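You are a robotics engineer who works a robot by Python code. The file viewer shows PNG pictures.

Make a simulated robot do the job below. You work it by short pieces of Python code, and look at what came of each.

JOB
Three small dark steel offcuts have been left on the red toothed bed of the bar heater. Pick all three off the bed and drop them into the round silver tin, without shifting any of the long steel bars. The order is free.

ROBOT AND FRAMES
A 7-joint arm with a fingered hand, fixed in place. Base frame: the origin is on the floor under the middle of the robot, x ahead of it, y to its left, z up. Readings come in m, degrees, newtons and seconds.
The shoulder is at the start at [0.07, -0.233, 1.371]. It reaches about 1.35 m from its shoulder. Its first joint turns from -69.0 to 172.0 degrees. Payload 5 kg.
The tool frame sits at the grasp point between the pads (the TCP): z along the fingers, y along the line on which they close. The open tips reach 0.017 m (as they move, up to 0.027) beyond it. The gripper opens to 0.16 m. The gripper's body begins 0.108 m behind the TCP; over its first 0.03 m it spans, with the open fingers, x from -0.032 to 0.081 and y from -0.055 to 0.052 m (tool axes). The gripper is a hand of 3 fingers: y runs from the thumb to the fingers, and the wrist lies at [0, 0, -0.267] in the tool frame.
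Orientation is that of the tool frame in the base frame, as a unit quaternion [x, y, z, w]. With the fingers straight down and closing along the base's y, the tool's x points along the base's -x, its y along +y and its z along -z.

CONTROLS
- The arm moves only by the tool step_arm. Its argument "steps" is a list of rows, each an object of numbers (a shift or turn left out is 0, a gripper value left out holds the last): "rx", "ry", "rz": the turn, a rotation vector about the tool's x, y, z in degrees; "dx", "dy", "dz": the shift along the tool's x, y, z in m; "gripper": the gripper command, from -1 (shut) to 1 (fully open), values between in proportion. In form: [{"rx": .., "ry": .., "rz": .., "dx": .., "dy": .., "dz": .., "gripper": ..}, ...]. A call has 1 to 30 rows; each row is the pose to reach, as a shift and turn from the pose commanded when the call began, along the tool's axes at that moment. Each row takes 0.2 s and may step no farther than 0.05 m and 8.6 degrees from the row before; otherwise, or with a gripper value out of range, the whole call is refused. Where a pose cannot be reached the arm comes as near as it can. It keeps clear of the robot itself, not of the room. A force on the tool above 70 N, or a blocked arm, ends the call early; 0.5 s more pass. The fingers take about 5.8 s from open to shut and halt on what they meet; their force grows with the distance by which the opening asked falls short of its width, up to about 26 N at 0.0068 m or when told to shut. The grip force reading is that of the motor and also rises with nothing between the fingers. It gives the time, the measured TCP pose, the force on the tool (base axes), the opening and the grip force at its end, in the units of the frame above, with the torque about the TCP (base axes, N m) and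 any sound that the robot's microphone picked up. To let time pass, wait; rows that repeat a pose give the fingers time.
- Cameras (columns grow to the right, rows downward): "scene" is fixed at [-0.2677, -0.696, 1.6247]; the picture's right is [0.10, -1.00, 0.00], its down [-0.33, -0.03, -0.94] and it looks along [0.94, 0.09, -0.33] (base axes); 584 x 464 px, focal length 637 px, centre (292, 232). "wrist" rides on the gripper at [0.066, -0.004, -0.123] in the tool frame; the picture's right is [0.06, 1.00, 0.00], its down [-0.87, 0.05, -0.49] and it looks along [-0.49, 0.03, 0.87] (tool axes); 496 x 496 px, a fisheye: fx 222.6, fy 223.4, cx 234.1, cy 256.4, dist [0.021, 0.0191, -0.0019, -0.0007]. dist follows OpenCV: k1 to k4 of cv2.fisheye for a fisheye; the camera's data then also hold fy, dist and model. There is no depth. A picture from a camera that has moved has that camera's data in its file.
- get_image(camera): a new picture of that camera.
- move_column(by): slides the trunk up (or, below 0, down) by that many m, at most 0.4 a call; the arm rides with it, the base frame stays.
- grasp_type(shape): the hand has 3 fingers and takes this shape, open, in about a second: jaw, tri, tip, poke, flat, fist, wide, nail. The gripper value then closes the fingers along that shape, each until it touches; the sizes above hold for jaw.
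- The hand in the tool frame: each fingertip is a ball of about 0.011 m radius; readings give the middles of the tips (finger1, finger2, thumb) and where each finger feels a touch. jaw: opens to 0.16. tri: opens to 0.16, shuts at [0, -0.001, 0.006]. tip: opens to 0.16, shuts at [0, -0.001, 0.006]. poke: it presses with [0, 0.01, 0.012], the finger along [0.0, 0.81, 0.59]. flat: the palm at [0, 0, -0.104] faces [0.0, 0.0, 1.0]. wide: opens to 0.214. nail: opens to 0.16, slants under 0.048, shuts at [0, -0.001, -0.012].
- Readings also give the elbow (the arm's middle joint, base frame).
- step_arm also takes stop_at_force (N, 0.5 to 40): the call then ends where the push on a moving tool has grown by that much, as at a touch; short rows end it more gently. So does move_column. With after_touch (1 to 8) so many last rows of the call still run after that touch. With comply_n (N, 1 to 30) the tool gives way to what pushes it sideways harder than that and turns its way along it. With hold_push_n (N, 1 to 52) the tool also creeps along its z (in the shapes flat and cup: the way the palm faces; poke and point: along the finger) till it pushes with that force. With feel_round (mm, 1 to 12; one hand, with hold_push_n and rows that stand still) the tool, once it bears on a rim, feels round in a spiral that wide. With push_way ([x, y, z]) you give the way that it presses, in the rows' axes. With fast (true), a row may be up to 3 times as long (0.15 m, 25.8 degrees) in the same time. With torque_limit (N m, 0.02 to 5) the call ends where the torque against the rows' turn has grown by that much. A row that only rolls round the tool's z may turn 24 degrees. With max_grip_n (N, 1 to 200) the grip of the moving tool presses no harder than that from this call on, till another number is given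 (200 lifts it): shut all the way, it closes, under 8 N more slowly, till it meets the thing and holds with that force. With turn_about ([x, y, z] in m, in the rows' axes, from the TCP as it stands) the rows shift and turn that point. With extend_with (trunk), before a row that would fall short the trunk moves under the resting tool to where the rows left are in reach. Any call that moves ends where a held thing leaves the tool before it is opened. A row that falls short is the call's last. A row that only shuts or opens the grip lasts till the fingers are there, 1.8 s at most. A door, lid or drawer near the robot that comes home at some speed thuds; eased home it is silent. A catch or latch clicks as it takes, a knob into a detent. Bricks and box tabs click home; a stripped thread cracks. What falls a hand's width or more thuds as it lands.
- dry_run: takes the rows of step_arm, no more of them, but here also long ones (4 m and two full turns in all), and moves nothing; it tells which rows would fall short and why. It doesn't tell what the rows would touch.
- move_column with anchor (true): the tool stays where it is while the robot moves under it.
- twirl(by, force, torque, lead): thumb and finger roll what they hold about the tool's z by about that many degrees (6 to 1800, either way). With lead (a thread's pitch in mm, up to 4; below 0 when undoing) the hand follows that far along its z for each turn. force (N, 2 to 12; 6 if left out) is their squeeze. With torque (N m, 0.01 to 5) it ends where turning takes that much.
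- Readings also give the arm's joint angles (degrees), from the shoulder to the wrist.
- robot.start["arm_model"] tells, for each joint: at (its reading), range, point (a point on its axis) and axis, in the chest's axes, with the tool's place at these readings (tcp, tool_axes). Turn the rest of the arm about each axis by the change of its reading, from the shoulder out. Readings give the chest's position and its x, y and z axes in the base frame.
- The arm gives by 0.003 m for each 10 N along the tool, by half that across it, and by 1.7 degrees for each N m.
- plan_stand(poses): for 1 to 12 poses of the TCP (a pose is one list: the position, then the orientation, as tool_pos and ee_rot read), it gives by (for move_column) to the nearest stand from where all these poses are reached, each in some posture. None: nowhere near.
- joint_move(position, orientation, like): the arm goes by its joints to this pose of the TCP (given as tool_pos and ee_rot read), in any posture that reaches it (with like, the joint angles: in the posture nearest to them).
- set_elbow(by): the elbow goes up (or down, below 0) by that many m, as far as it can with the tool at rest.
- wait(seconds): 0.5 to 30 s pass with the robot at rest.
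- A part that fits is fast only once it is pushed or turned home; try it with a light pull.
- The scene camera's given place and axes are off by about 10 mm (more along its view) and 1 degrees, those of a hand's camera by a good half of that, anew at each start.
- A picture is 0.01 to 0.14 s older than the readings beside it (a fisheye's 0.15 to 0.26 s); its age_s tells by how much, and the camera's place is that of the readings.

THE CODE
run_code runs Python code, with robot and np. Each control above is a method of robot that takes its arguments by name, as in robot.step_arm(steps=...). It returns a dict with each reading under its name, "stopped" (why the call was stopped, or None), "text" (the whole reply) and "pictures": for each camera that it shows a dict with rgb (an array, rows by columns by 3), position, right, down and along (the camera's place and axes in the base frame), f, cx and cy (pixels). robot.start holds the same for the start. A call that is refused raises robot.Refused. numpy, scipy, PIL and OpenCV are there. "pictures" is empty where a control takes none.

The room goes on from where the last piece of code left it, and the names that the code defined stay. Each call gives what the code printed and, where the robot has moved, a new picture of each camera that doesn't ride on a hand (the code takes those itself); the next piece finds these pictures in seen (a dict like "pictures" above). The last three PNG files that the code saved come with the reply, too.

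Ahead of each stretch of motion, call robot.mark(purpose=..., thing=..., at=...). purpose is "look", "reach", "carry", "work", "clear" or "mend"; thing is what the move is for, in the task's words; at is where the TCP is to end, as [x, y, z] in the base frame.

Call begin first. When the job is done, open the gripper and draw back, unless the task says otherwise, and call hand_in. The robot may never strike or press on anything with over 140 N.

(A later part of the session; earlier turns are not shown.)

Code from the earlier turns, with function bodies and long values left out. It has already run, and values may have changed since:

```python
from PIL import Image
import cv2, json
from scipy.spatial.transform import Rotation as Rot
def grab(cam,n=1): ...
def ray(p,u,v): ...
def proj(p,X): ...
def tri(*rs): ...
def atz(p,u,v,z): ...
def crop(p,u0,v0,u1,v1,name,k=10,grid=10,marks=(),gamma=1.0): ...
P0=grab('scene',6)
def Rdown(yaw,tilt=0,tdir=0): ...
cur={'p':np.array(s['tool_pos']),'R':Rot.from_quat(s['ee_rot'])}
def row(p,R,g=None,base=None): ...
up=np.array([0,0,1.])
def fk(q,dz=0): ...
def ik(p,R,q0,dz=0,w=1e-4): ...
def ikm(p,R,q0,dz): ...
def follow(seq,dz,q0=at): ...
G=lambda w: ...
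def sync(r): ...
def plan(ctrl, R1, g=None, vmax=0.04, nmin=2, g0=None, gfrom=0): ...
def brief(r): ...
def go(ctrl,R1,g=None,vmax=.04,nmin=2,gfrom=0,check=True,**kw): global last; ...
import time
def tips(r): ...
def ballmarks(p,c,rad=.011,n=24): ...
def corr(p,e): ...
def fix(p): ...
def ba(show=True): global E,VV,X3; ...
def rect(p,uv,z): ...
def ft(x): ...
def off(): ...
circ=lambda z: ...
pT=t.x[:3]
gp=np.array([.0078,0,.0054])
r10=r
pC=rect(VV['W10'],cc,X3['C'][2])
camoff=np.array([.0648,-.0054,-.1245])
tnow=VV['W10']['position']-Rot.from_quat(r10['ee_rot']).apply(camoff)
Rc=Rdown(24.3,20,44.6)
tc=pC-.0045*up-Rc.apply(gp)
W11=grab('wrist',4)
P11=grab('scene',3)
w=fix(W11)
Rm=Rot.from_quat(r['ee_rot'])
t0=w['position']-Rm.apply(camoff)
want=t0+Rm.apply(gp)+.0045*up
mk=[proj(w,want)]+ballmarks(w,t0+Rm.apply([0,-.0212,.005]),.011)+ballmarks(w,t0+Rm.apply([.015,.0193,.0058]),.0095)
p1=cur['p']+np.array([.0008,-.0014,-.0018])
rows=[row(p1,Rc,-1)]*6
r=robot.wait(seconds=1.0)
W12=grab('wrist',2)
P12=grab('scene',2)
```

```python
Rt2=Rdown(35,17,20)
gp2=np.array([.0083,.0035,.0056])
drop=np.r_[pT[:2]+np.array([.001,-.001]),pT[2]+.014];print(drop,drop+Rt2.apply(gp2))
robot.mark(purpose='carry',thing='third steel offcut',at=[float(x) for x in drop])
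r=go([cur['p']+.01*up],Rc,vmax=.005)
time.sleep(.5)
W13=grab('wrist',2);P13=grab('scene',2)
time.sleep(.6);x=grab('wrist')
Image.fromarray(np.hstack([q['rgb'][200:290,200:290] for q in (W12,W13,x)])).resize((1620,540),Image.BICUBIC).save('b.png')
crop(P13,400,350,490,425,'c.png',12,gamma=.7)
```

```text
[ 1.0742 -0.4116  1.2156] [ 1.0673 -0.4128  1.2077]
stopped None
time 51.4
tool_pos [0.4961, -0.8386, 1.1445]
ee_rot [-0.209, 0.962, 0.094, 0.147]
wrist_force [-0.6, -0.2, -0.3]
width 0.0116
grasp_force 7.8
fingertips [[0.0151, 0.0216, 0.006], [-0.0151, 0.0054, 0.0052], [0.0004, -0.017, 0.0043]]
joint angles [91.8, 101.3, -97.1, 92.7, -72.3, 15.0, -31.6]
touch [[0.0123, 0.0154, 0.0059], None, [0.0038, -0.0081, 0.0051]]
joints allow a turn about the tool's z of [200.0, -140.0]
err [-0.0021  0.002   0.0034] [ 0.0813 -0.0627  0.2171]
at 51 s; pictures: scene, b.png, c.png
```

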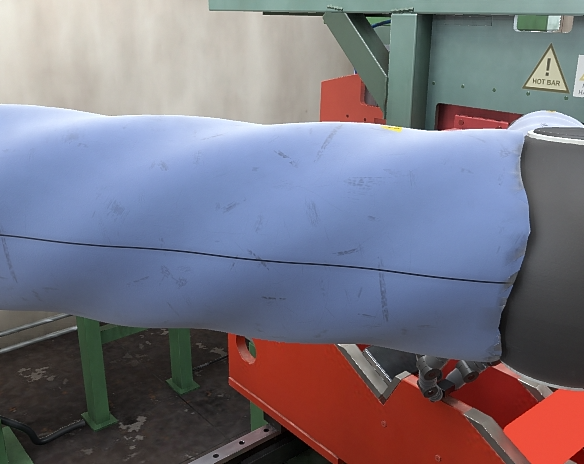

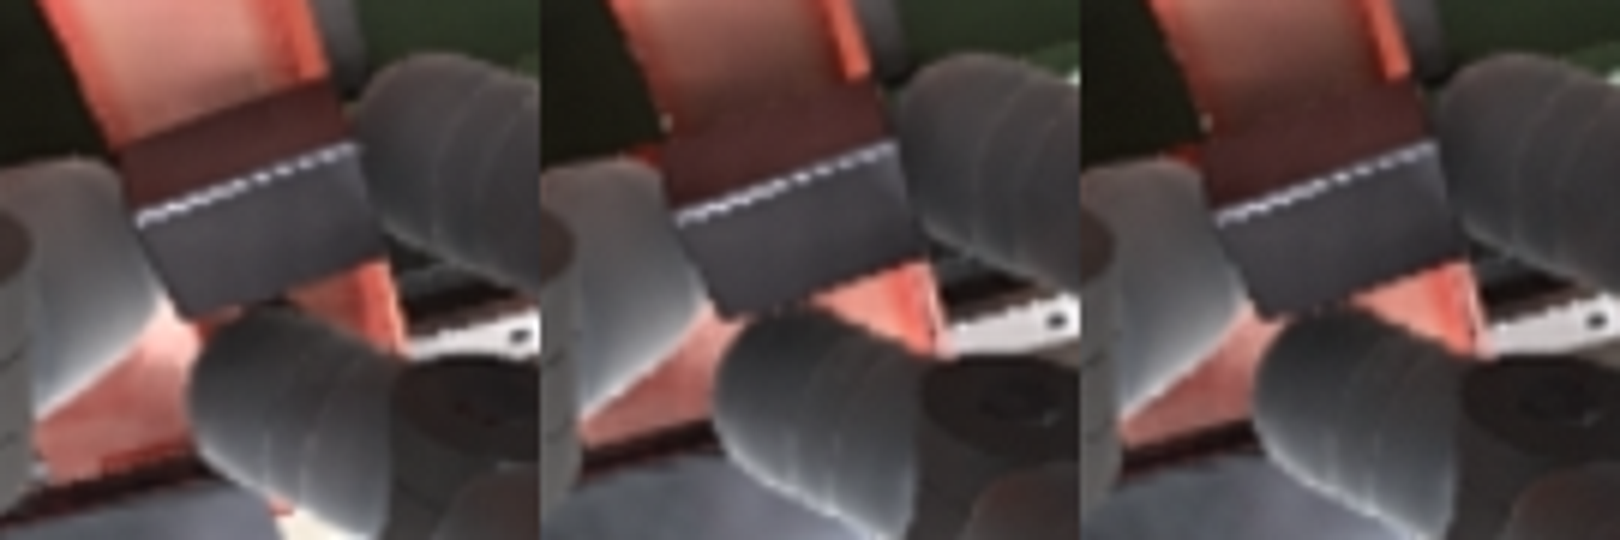

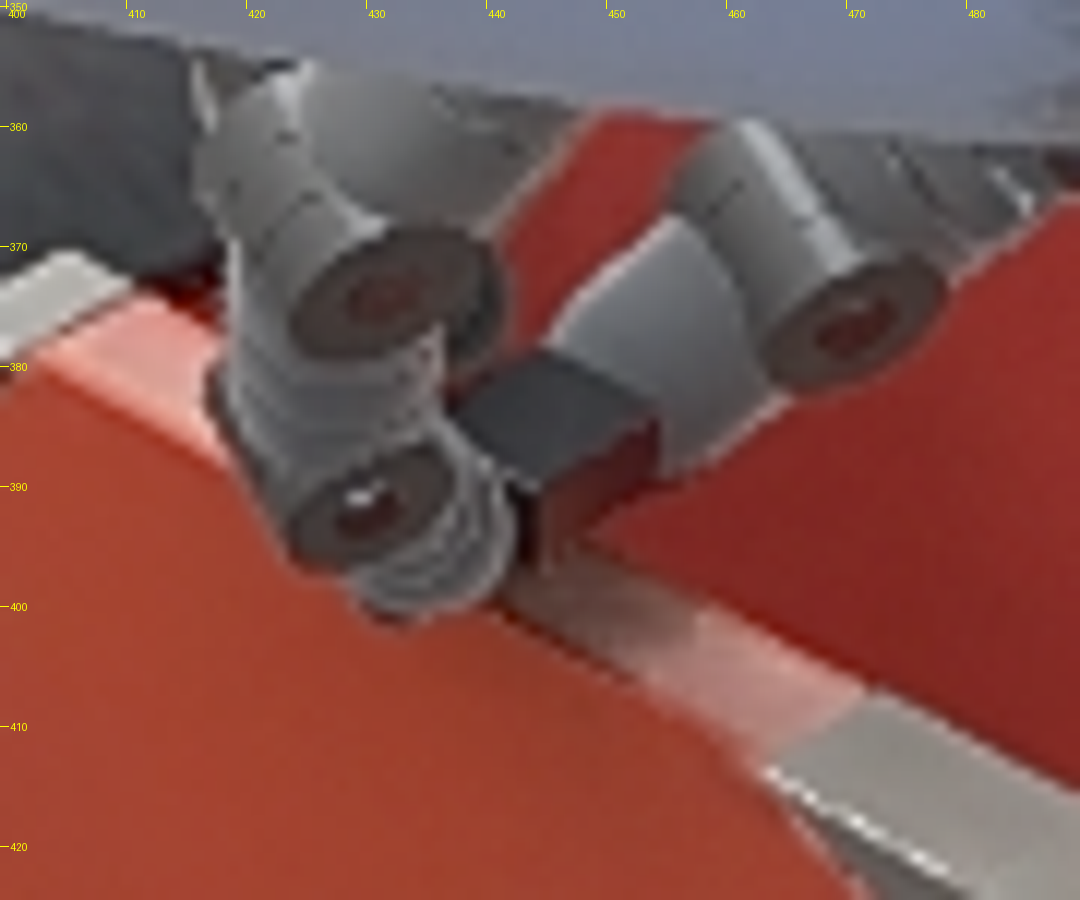

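```python
d=drop-np.array([-.002,-.001,.003])
r=go([cur['p']+np.array([.04,.04,.08]),d+.1*up,d],Rt2,vmax=.03)
time.sleep(.3)
W6=grab('wrist',2);P6=grab('scene',2)
tp=np.array(r['tool_pos'])+Rt2.apply(gp2)
crop(W6,130,110,370,330,'b.png',4,50,marks=[proj(fix(W6),x) for x in circ(1.2016)+[np.r_[tp[:2],1.132]]])
crop(P6,170,160,270,260,'c.png',7,gamma=.8)
```

```text
stopped None
time 58.1
tool_pos [1.075, -0.4092, 1.2161]
ee_rot [-0.298, 0.943, 0.007, 0.148]
wrist_force [-0.1, 0.8, 0.3]
width 0.0114
grasp_force 8.8
fingertips [[0.0151, 0.0216, 0.006], [-0.0152, 0.0026, 0.004], [0.0004, -0.017, 0.0043]]
joint angles [96.1, 35.0, -100.8, 54.3, -69.6, 7.8, -13.8]
touch [[0.012, 0.0151, 0.006], None, [0.0035, -0.0075, 0.0046]]
joints allow a turn about the tool's z of [200.0, -180.0]
err [-0.0012  0.0014  0.0035] [ 0.0611 -0.0215  0.0819]
at 58 s; pictures: scene, b.png, c.png
```

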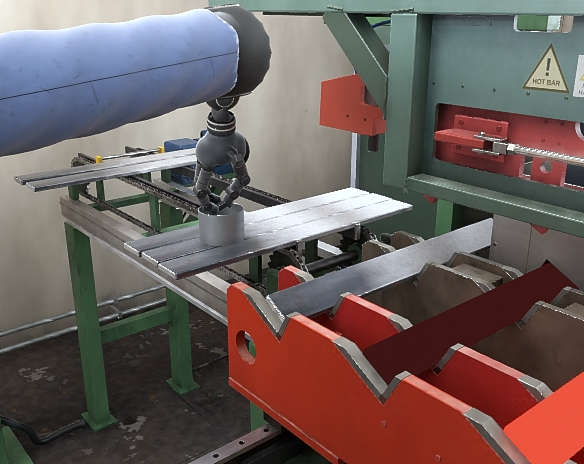

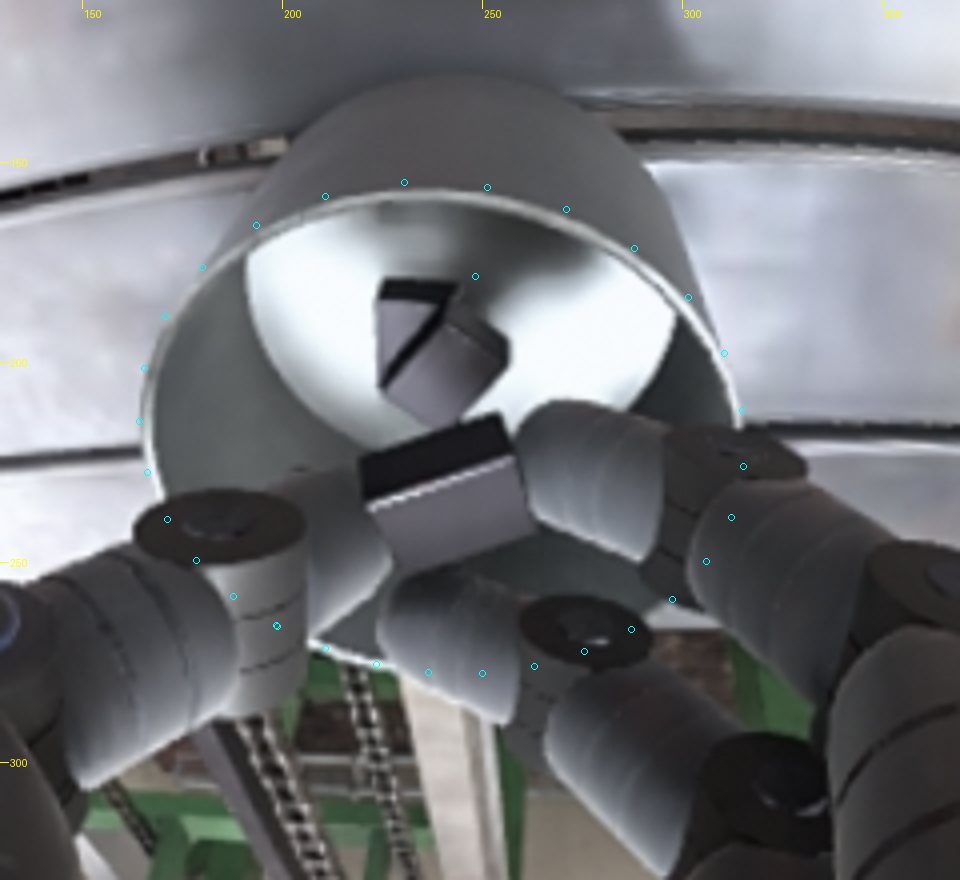

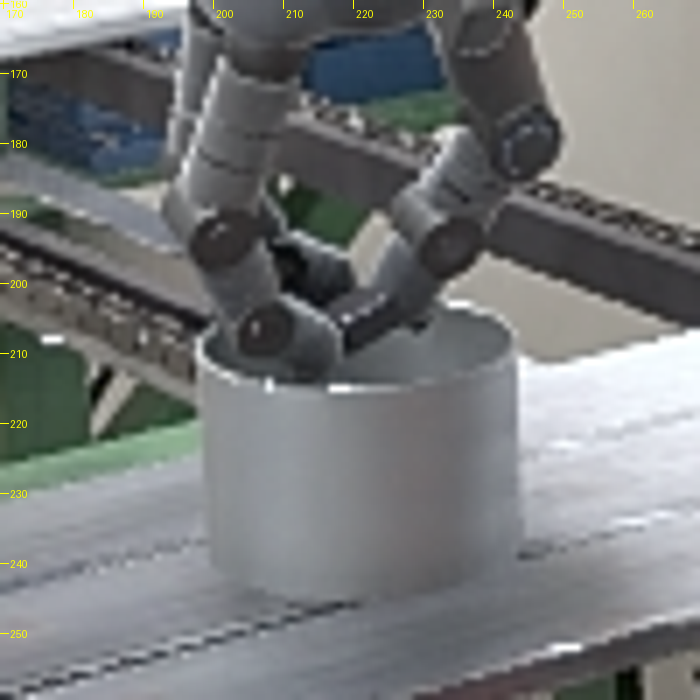

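```python
robot.mark(purpose='clear',thing='third steel offcut',at=[float(x) for x in drop])
r=robot.step_arm(steps=[{'gripper':G(.028)}]);last=r;brief(r)
time.sleep(.4)
W7=grab('wrist',2)
crop(W7,150,110,350,310,'b.png',5,50)
```

```text
stopped None
time 59.6
tool_pos [1.075, -0.4095, 1.2148]
ee_rot [-0.298, 0.943, 0.007, 0.148]
wrist_force [0.9, 0.0, 0.2]
width 0.0276
grasp_force 0.1
fingertips [[0.0156, 0.0241, 0.0056], [-0.0152, 0.0246, 0.0059], [0.0002, -0.0258, 0.0056]]
joint angles [96.1, 35.1, -100.8, 54.3, -69.6, 7.8, -13.8]
mean force [0.14, -0.09, -0.18]
joints allow a turn about the tool's z of [200.0, -180.0]
at 60 s; pictures: scene, b.png
```

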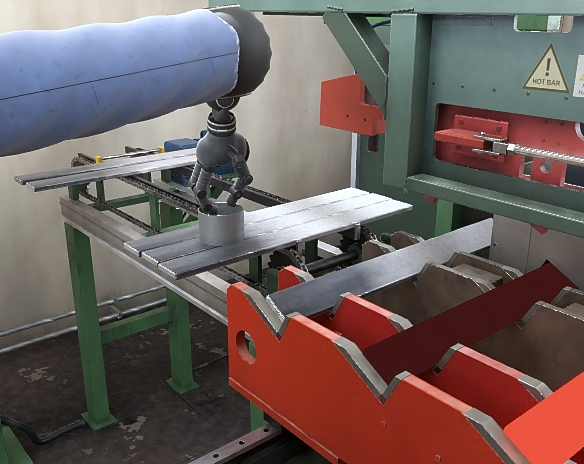

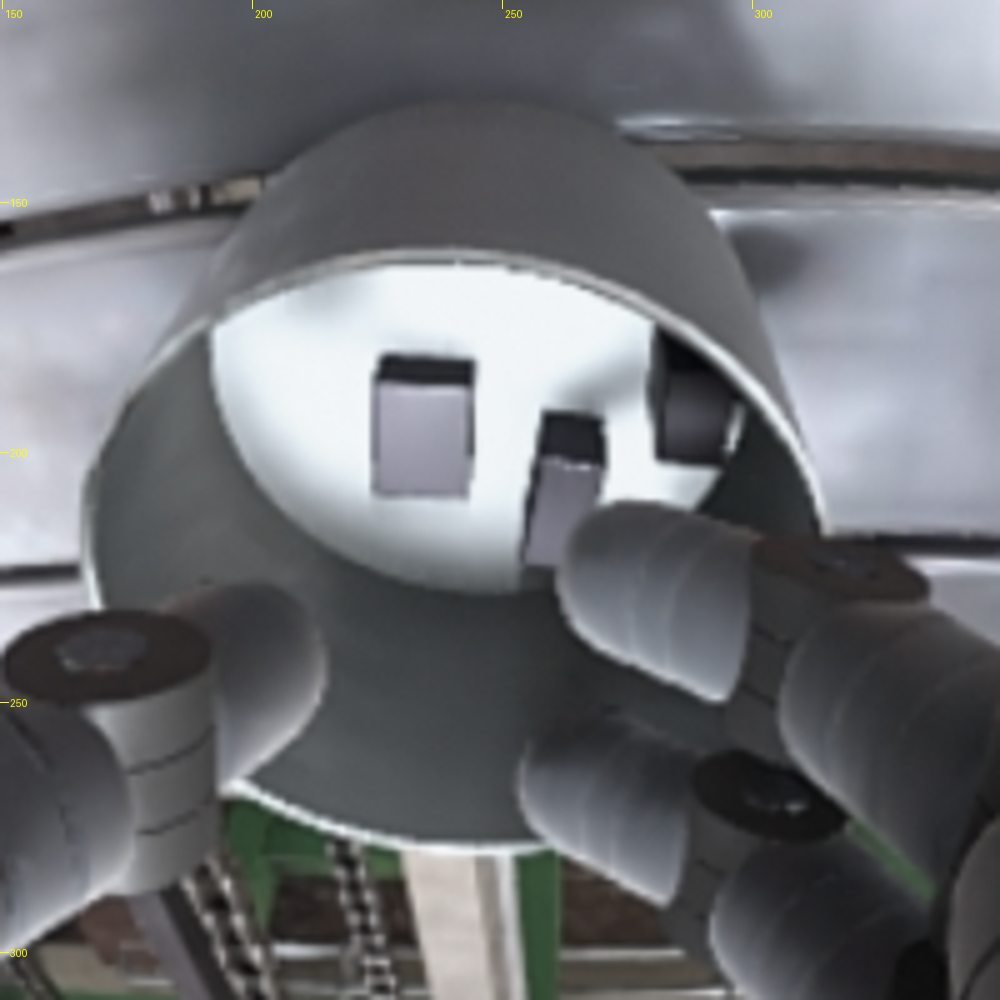

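```python
e=np.array([.80,-.20,1.38])
robot.mark(purpose='clear',thing='round silver tin',at=[float(x) for x in e])
r=go([cur['p']+.13*up,e],Rdown(30,8,20),1.0,nmin=24,gfrom=.2)
time.sleep(.4)
PF=grab('scene',4)
def edges(p): return cv2.Canny(cv2.GaussianBlur(p['rgb'],(3,3),0),40,110)
a,b=edges(P0),edges(PF)
Image.fromarray(np.dstack([a,b,b])[120:]).resize((1752,1032),Image.NEAREST).save('a.png')
crop(PF,0,120,584,464,'b.png',3,0)
```

```text
stopped None
time 65.0
tool_pos [0.7991, -0.2008, 1.3821]
ee_rot [-0.257, 0.964, 0.004, 0.072]
wrist_force [0.6, 0.8, 0.2]
width 0.1587
grasp_force 0.2
fingertips [[0.015, 0.0911, 0.0061], [-0.0159, 0.09, 0.0062], [0.0004, -0.0923, 0.0044]]
joint angles [124.8, 36.3, -117.1, 104.2, -72.2, 19.0, 36.2]
joints allow a turn about the tool's z of [140.0, -210.0]
err [-0.0009 -0.0008  0.0021] [-0.1462 -0.3342 -0.1621]
at 65 s; pictures: scene, a.png, b.png
```

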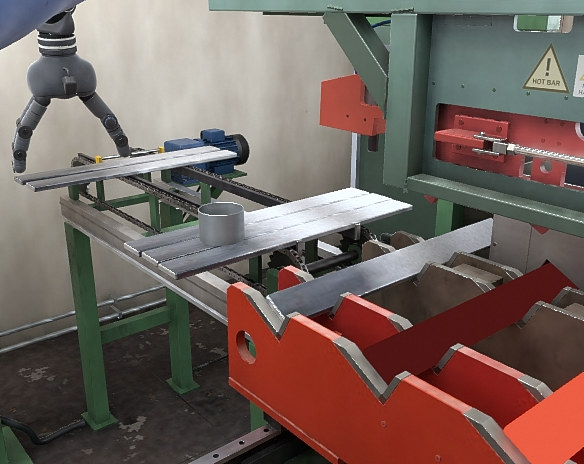

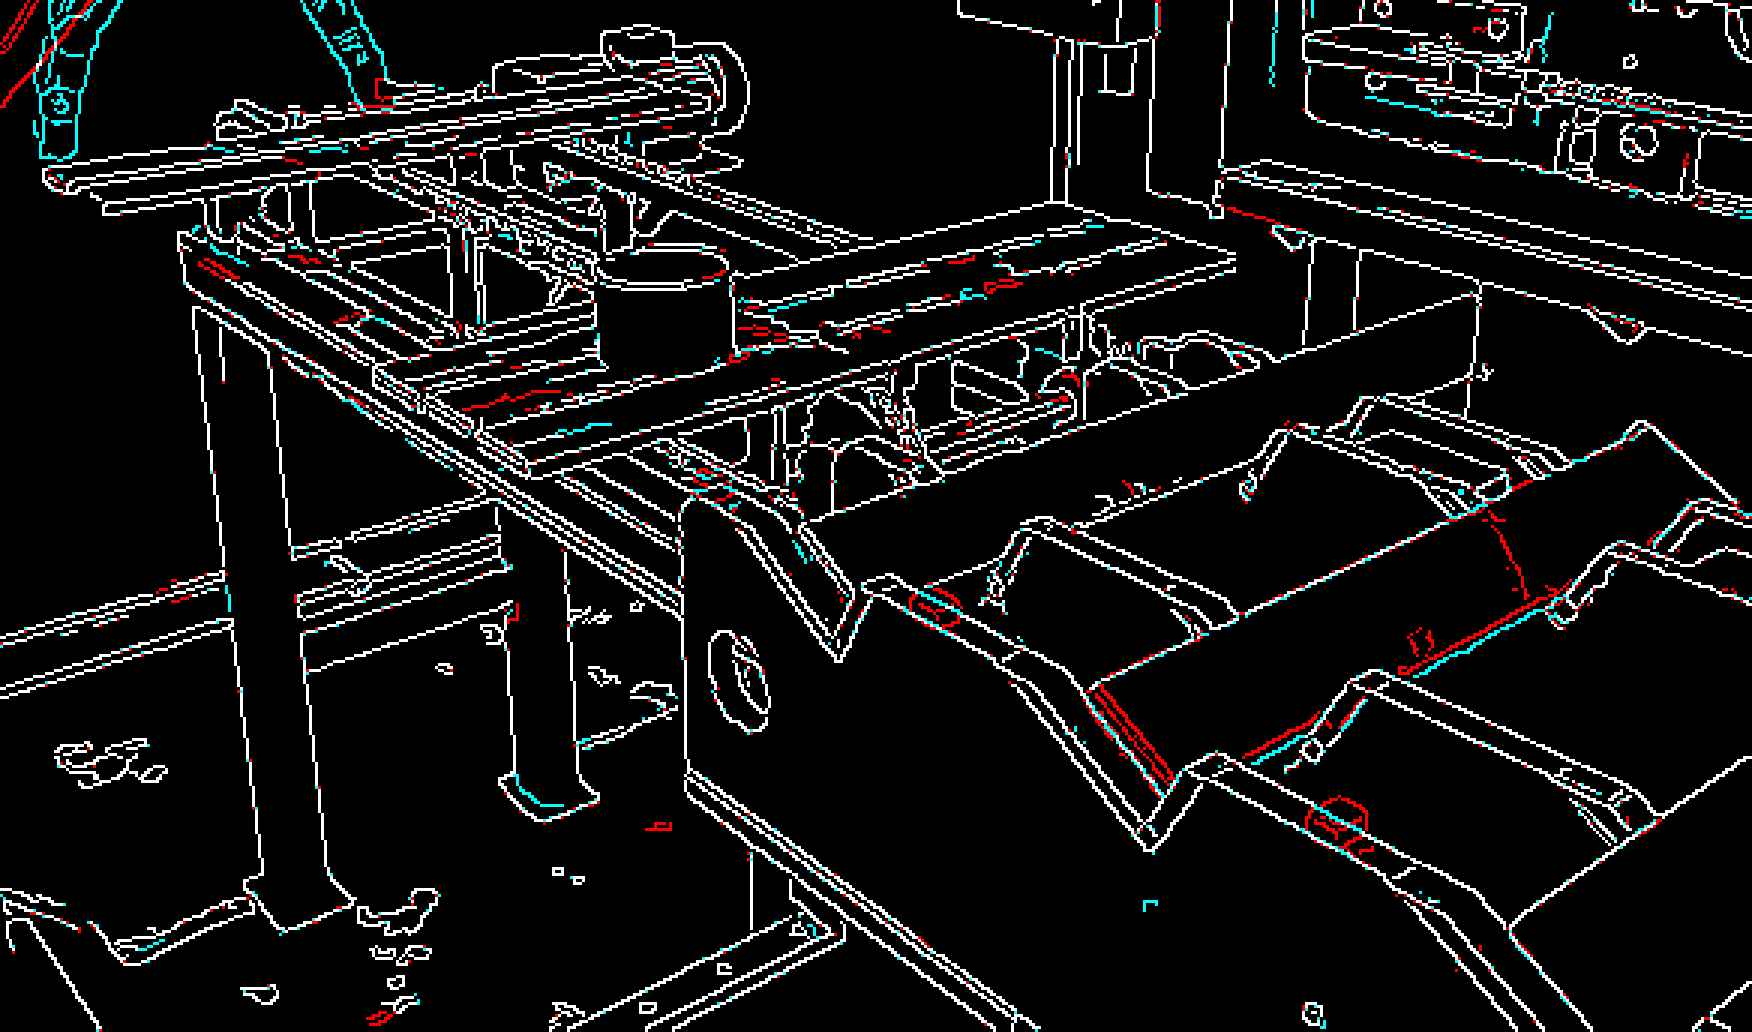

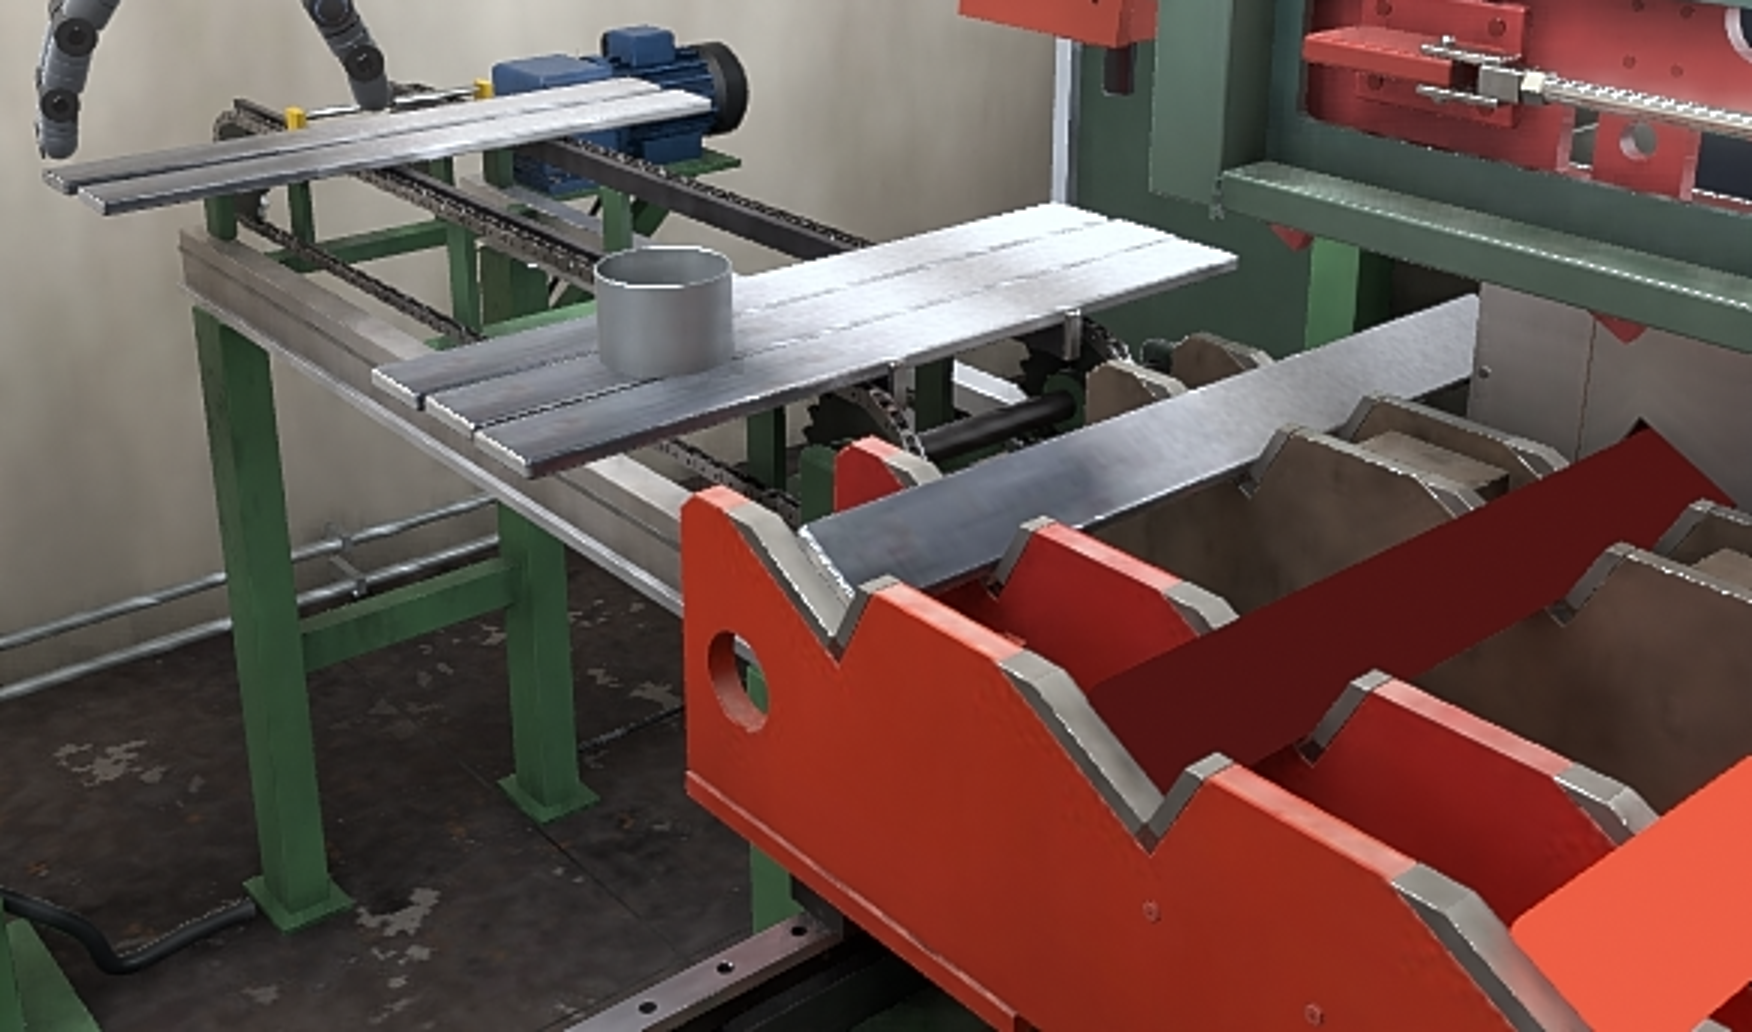

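Request:
hand_in()

```text
Handed in.
```

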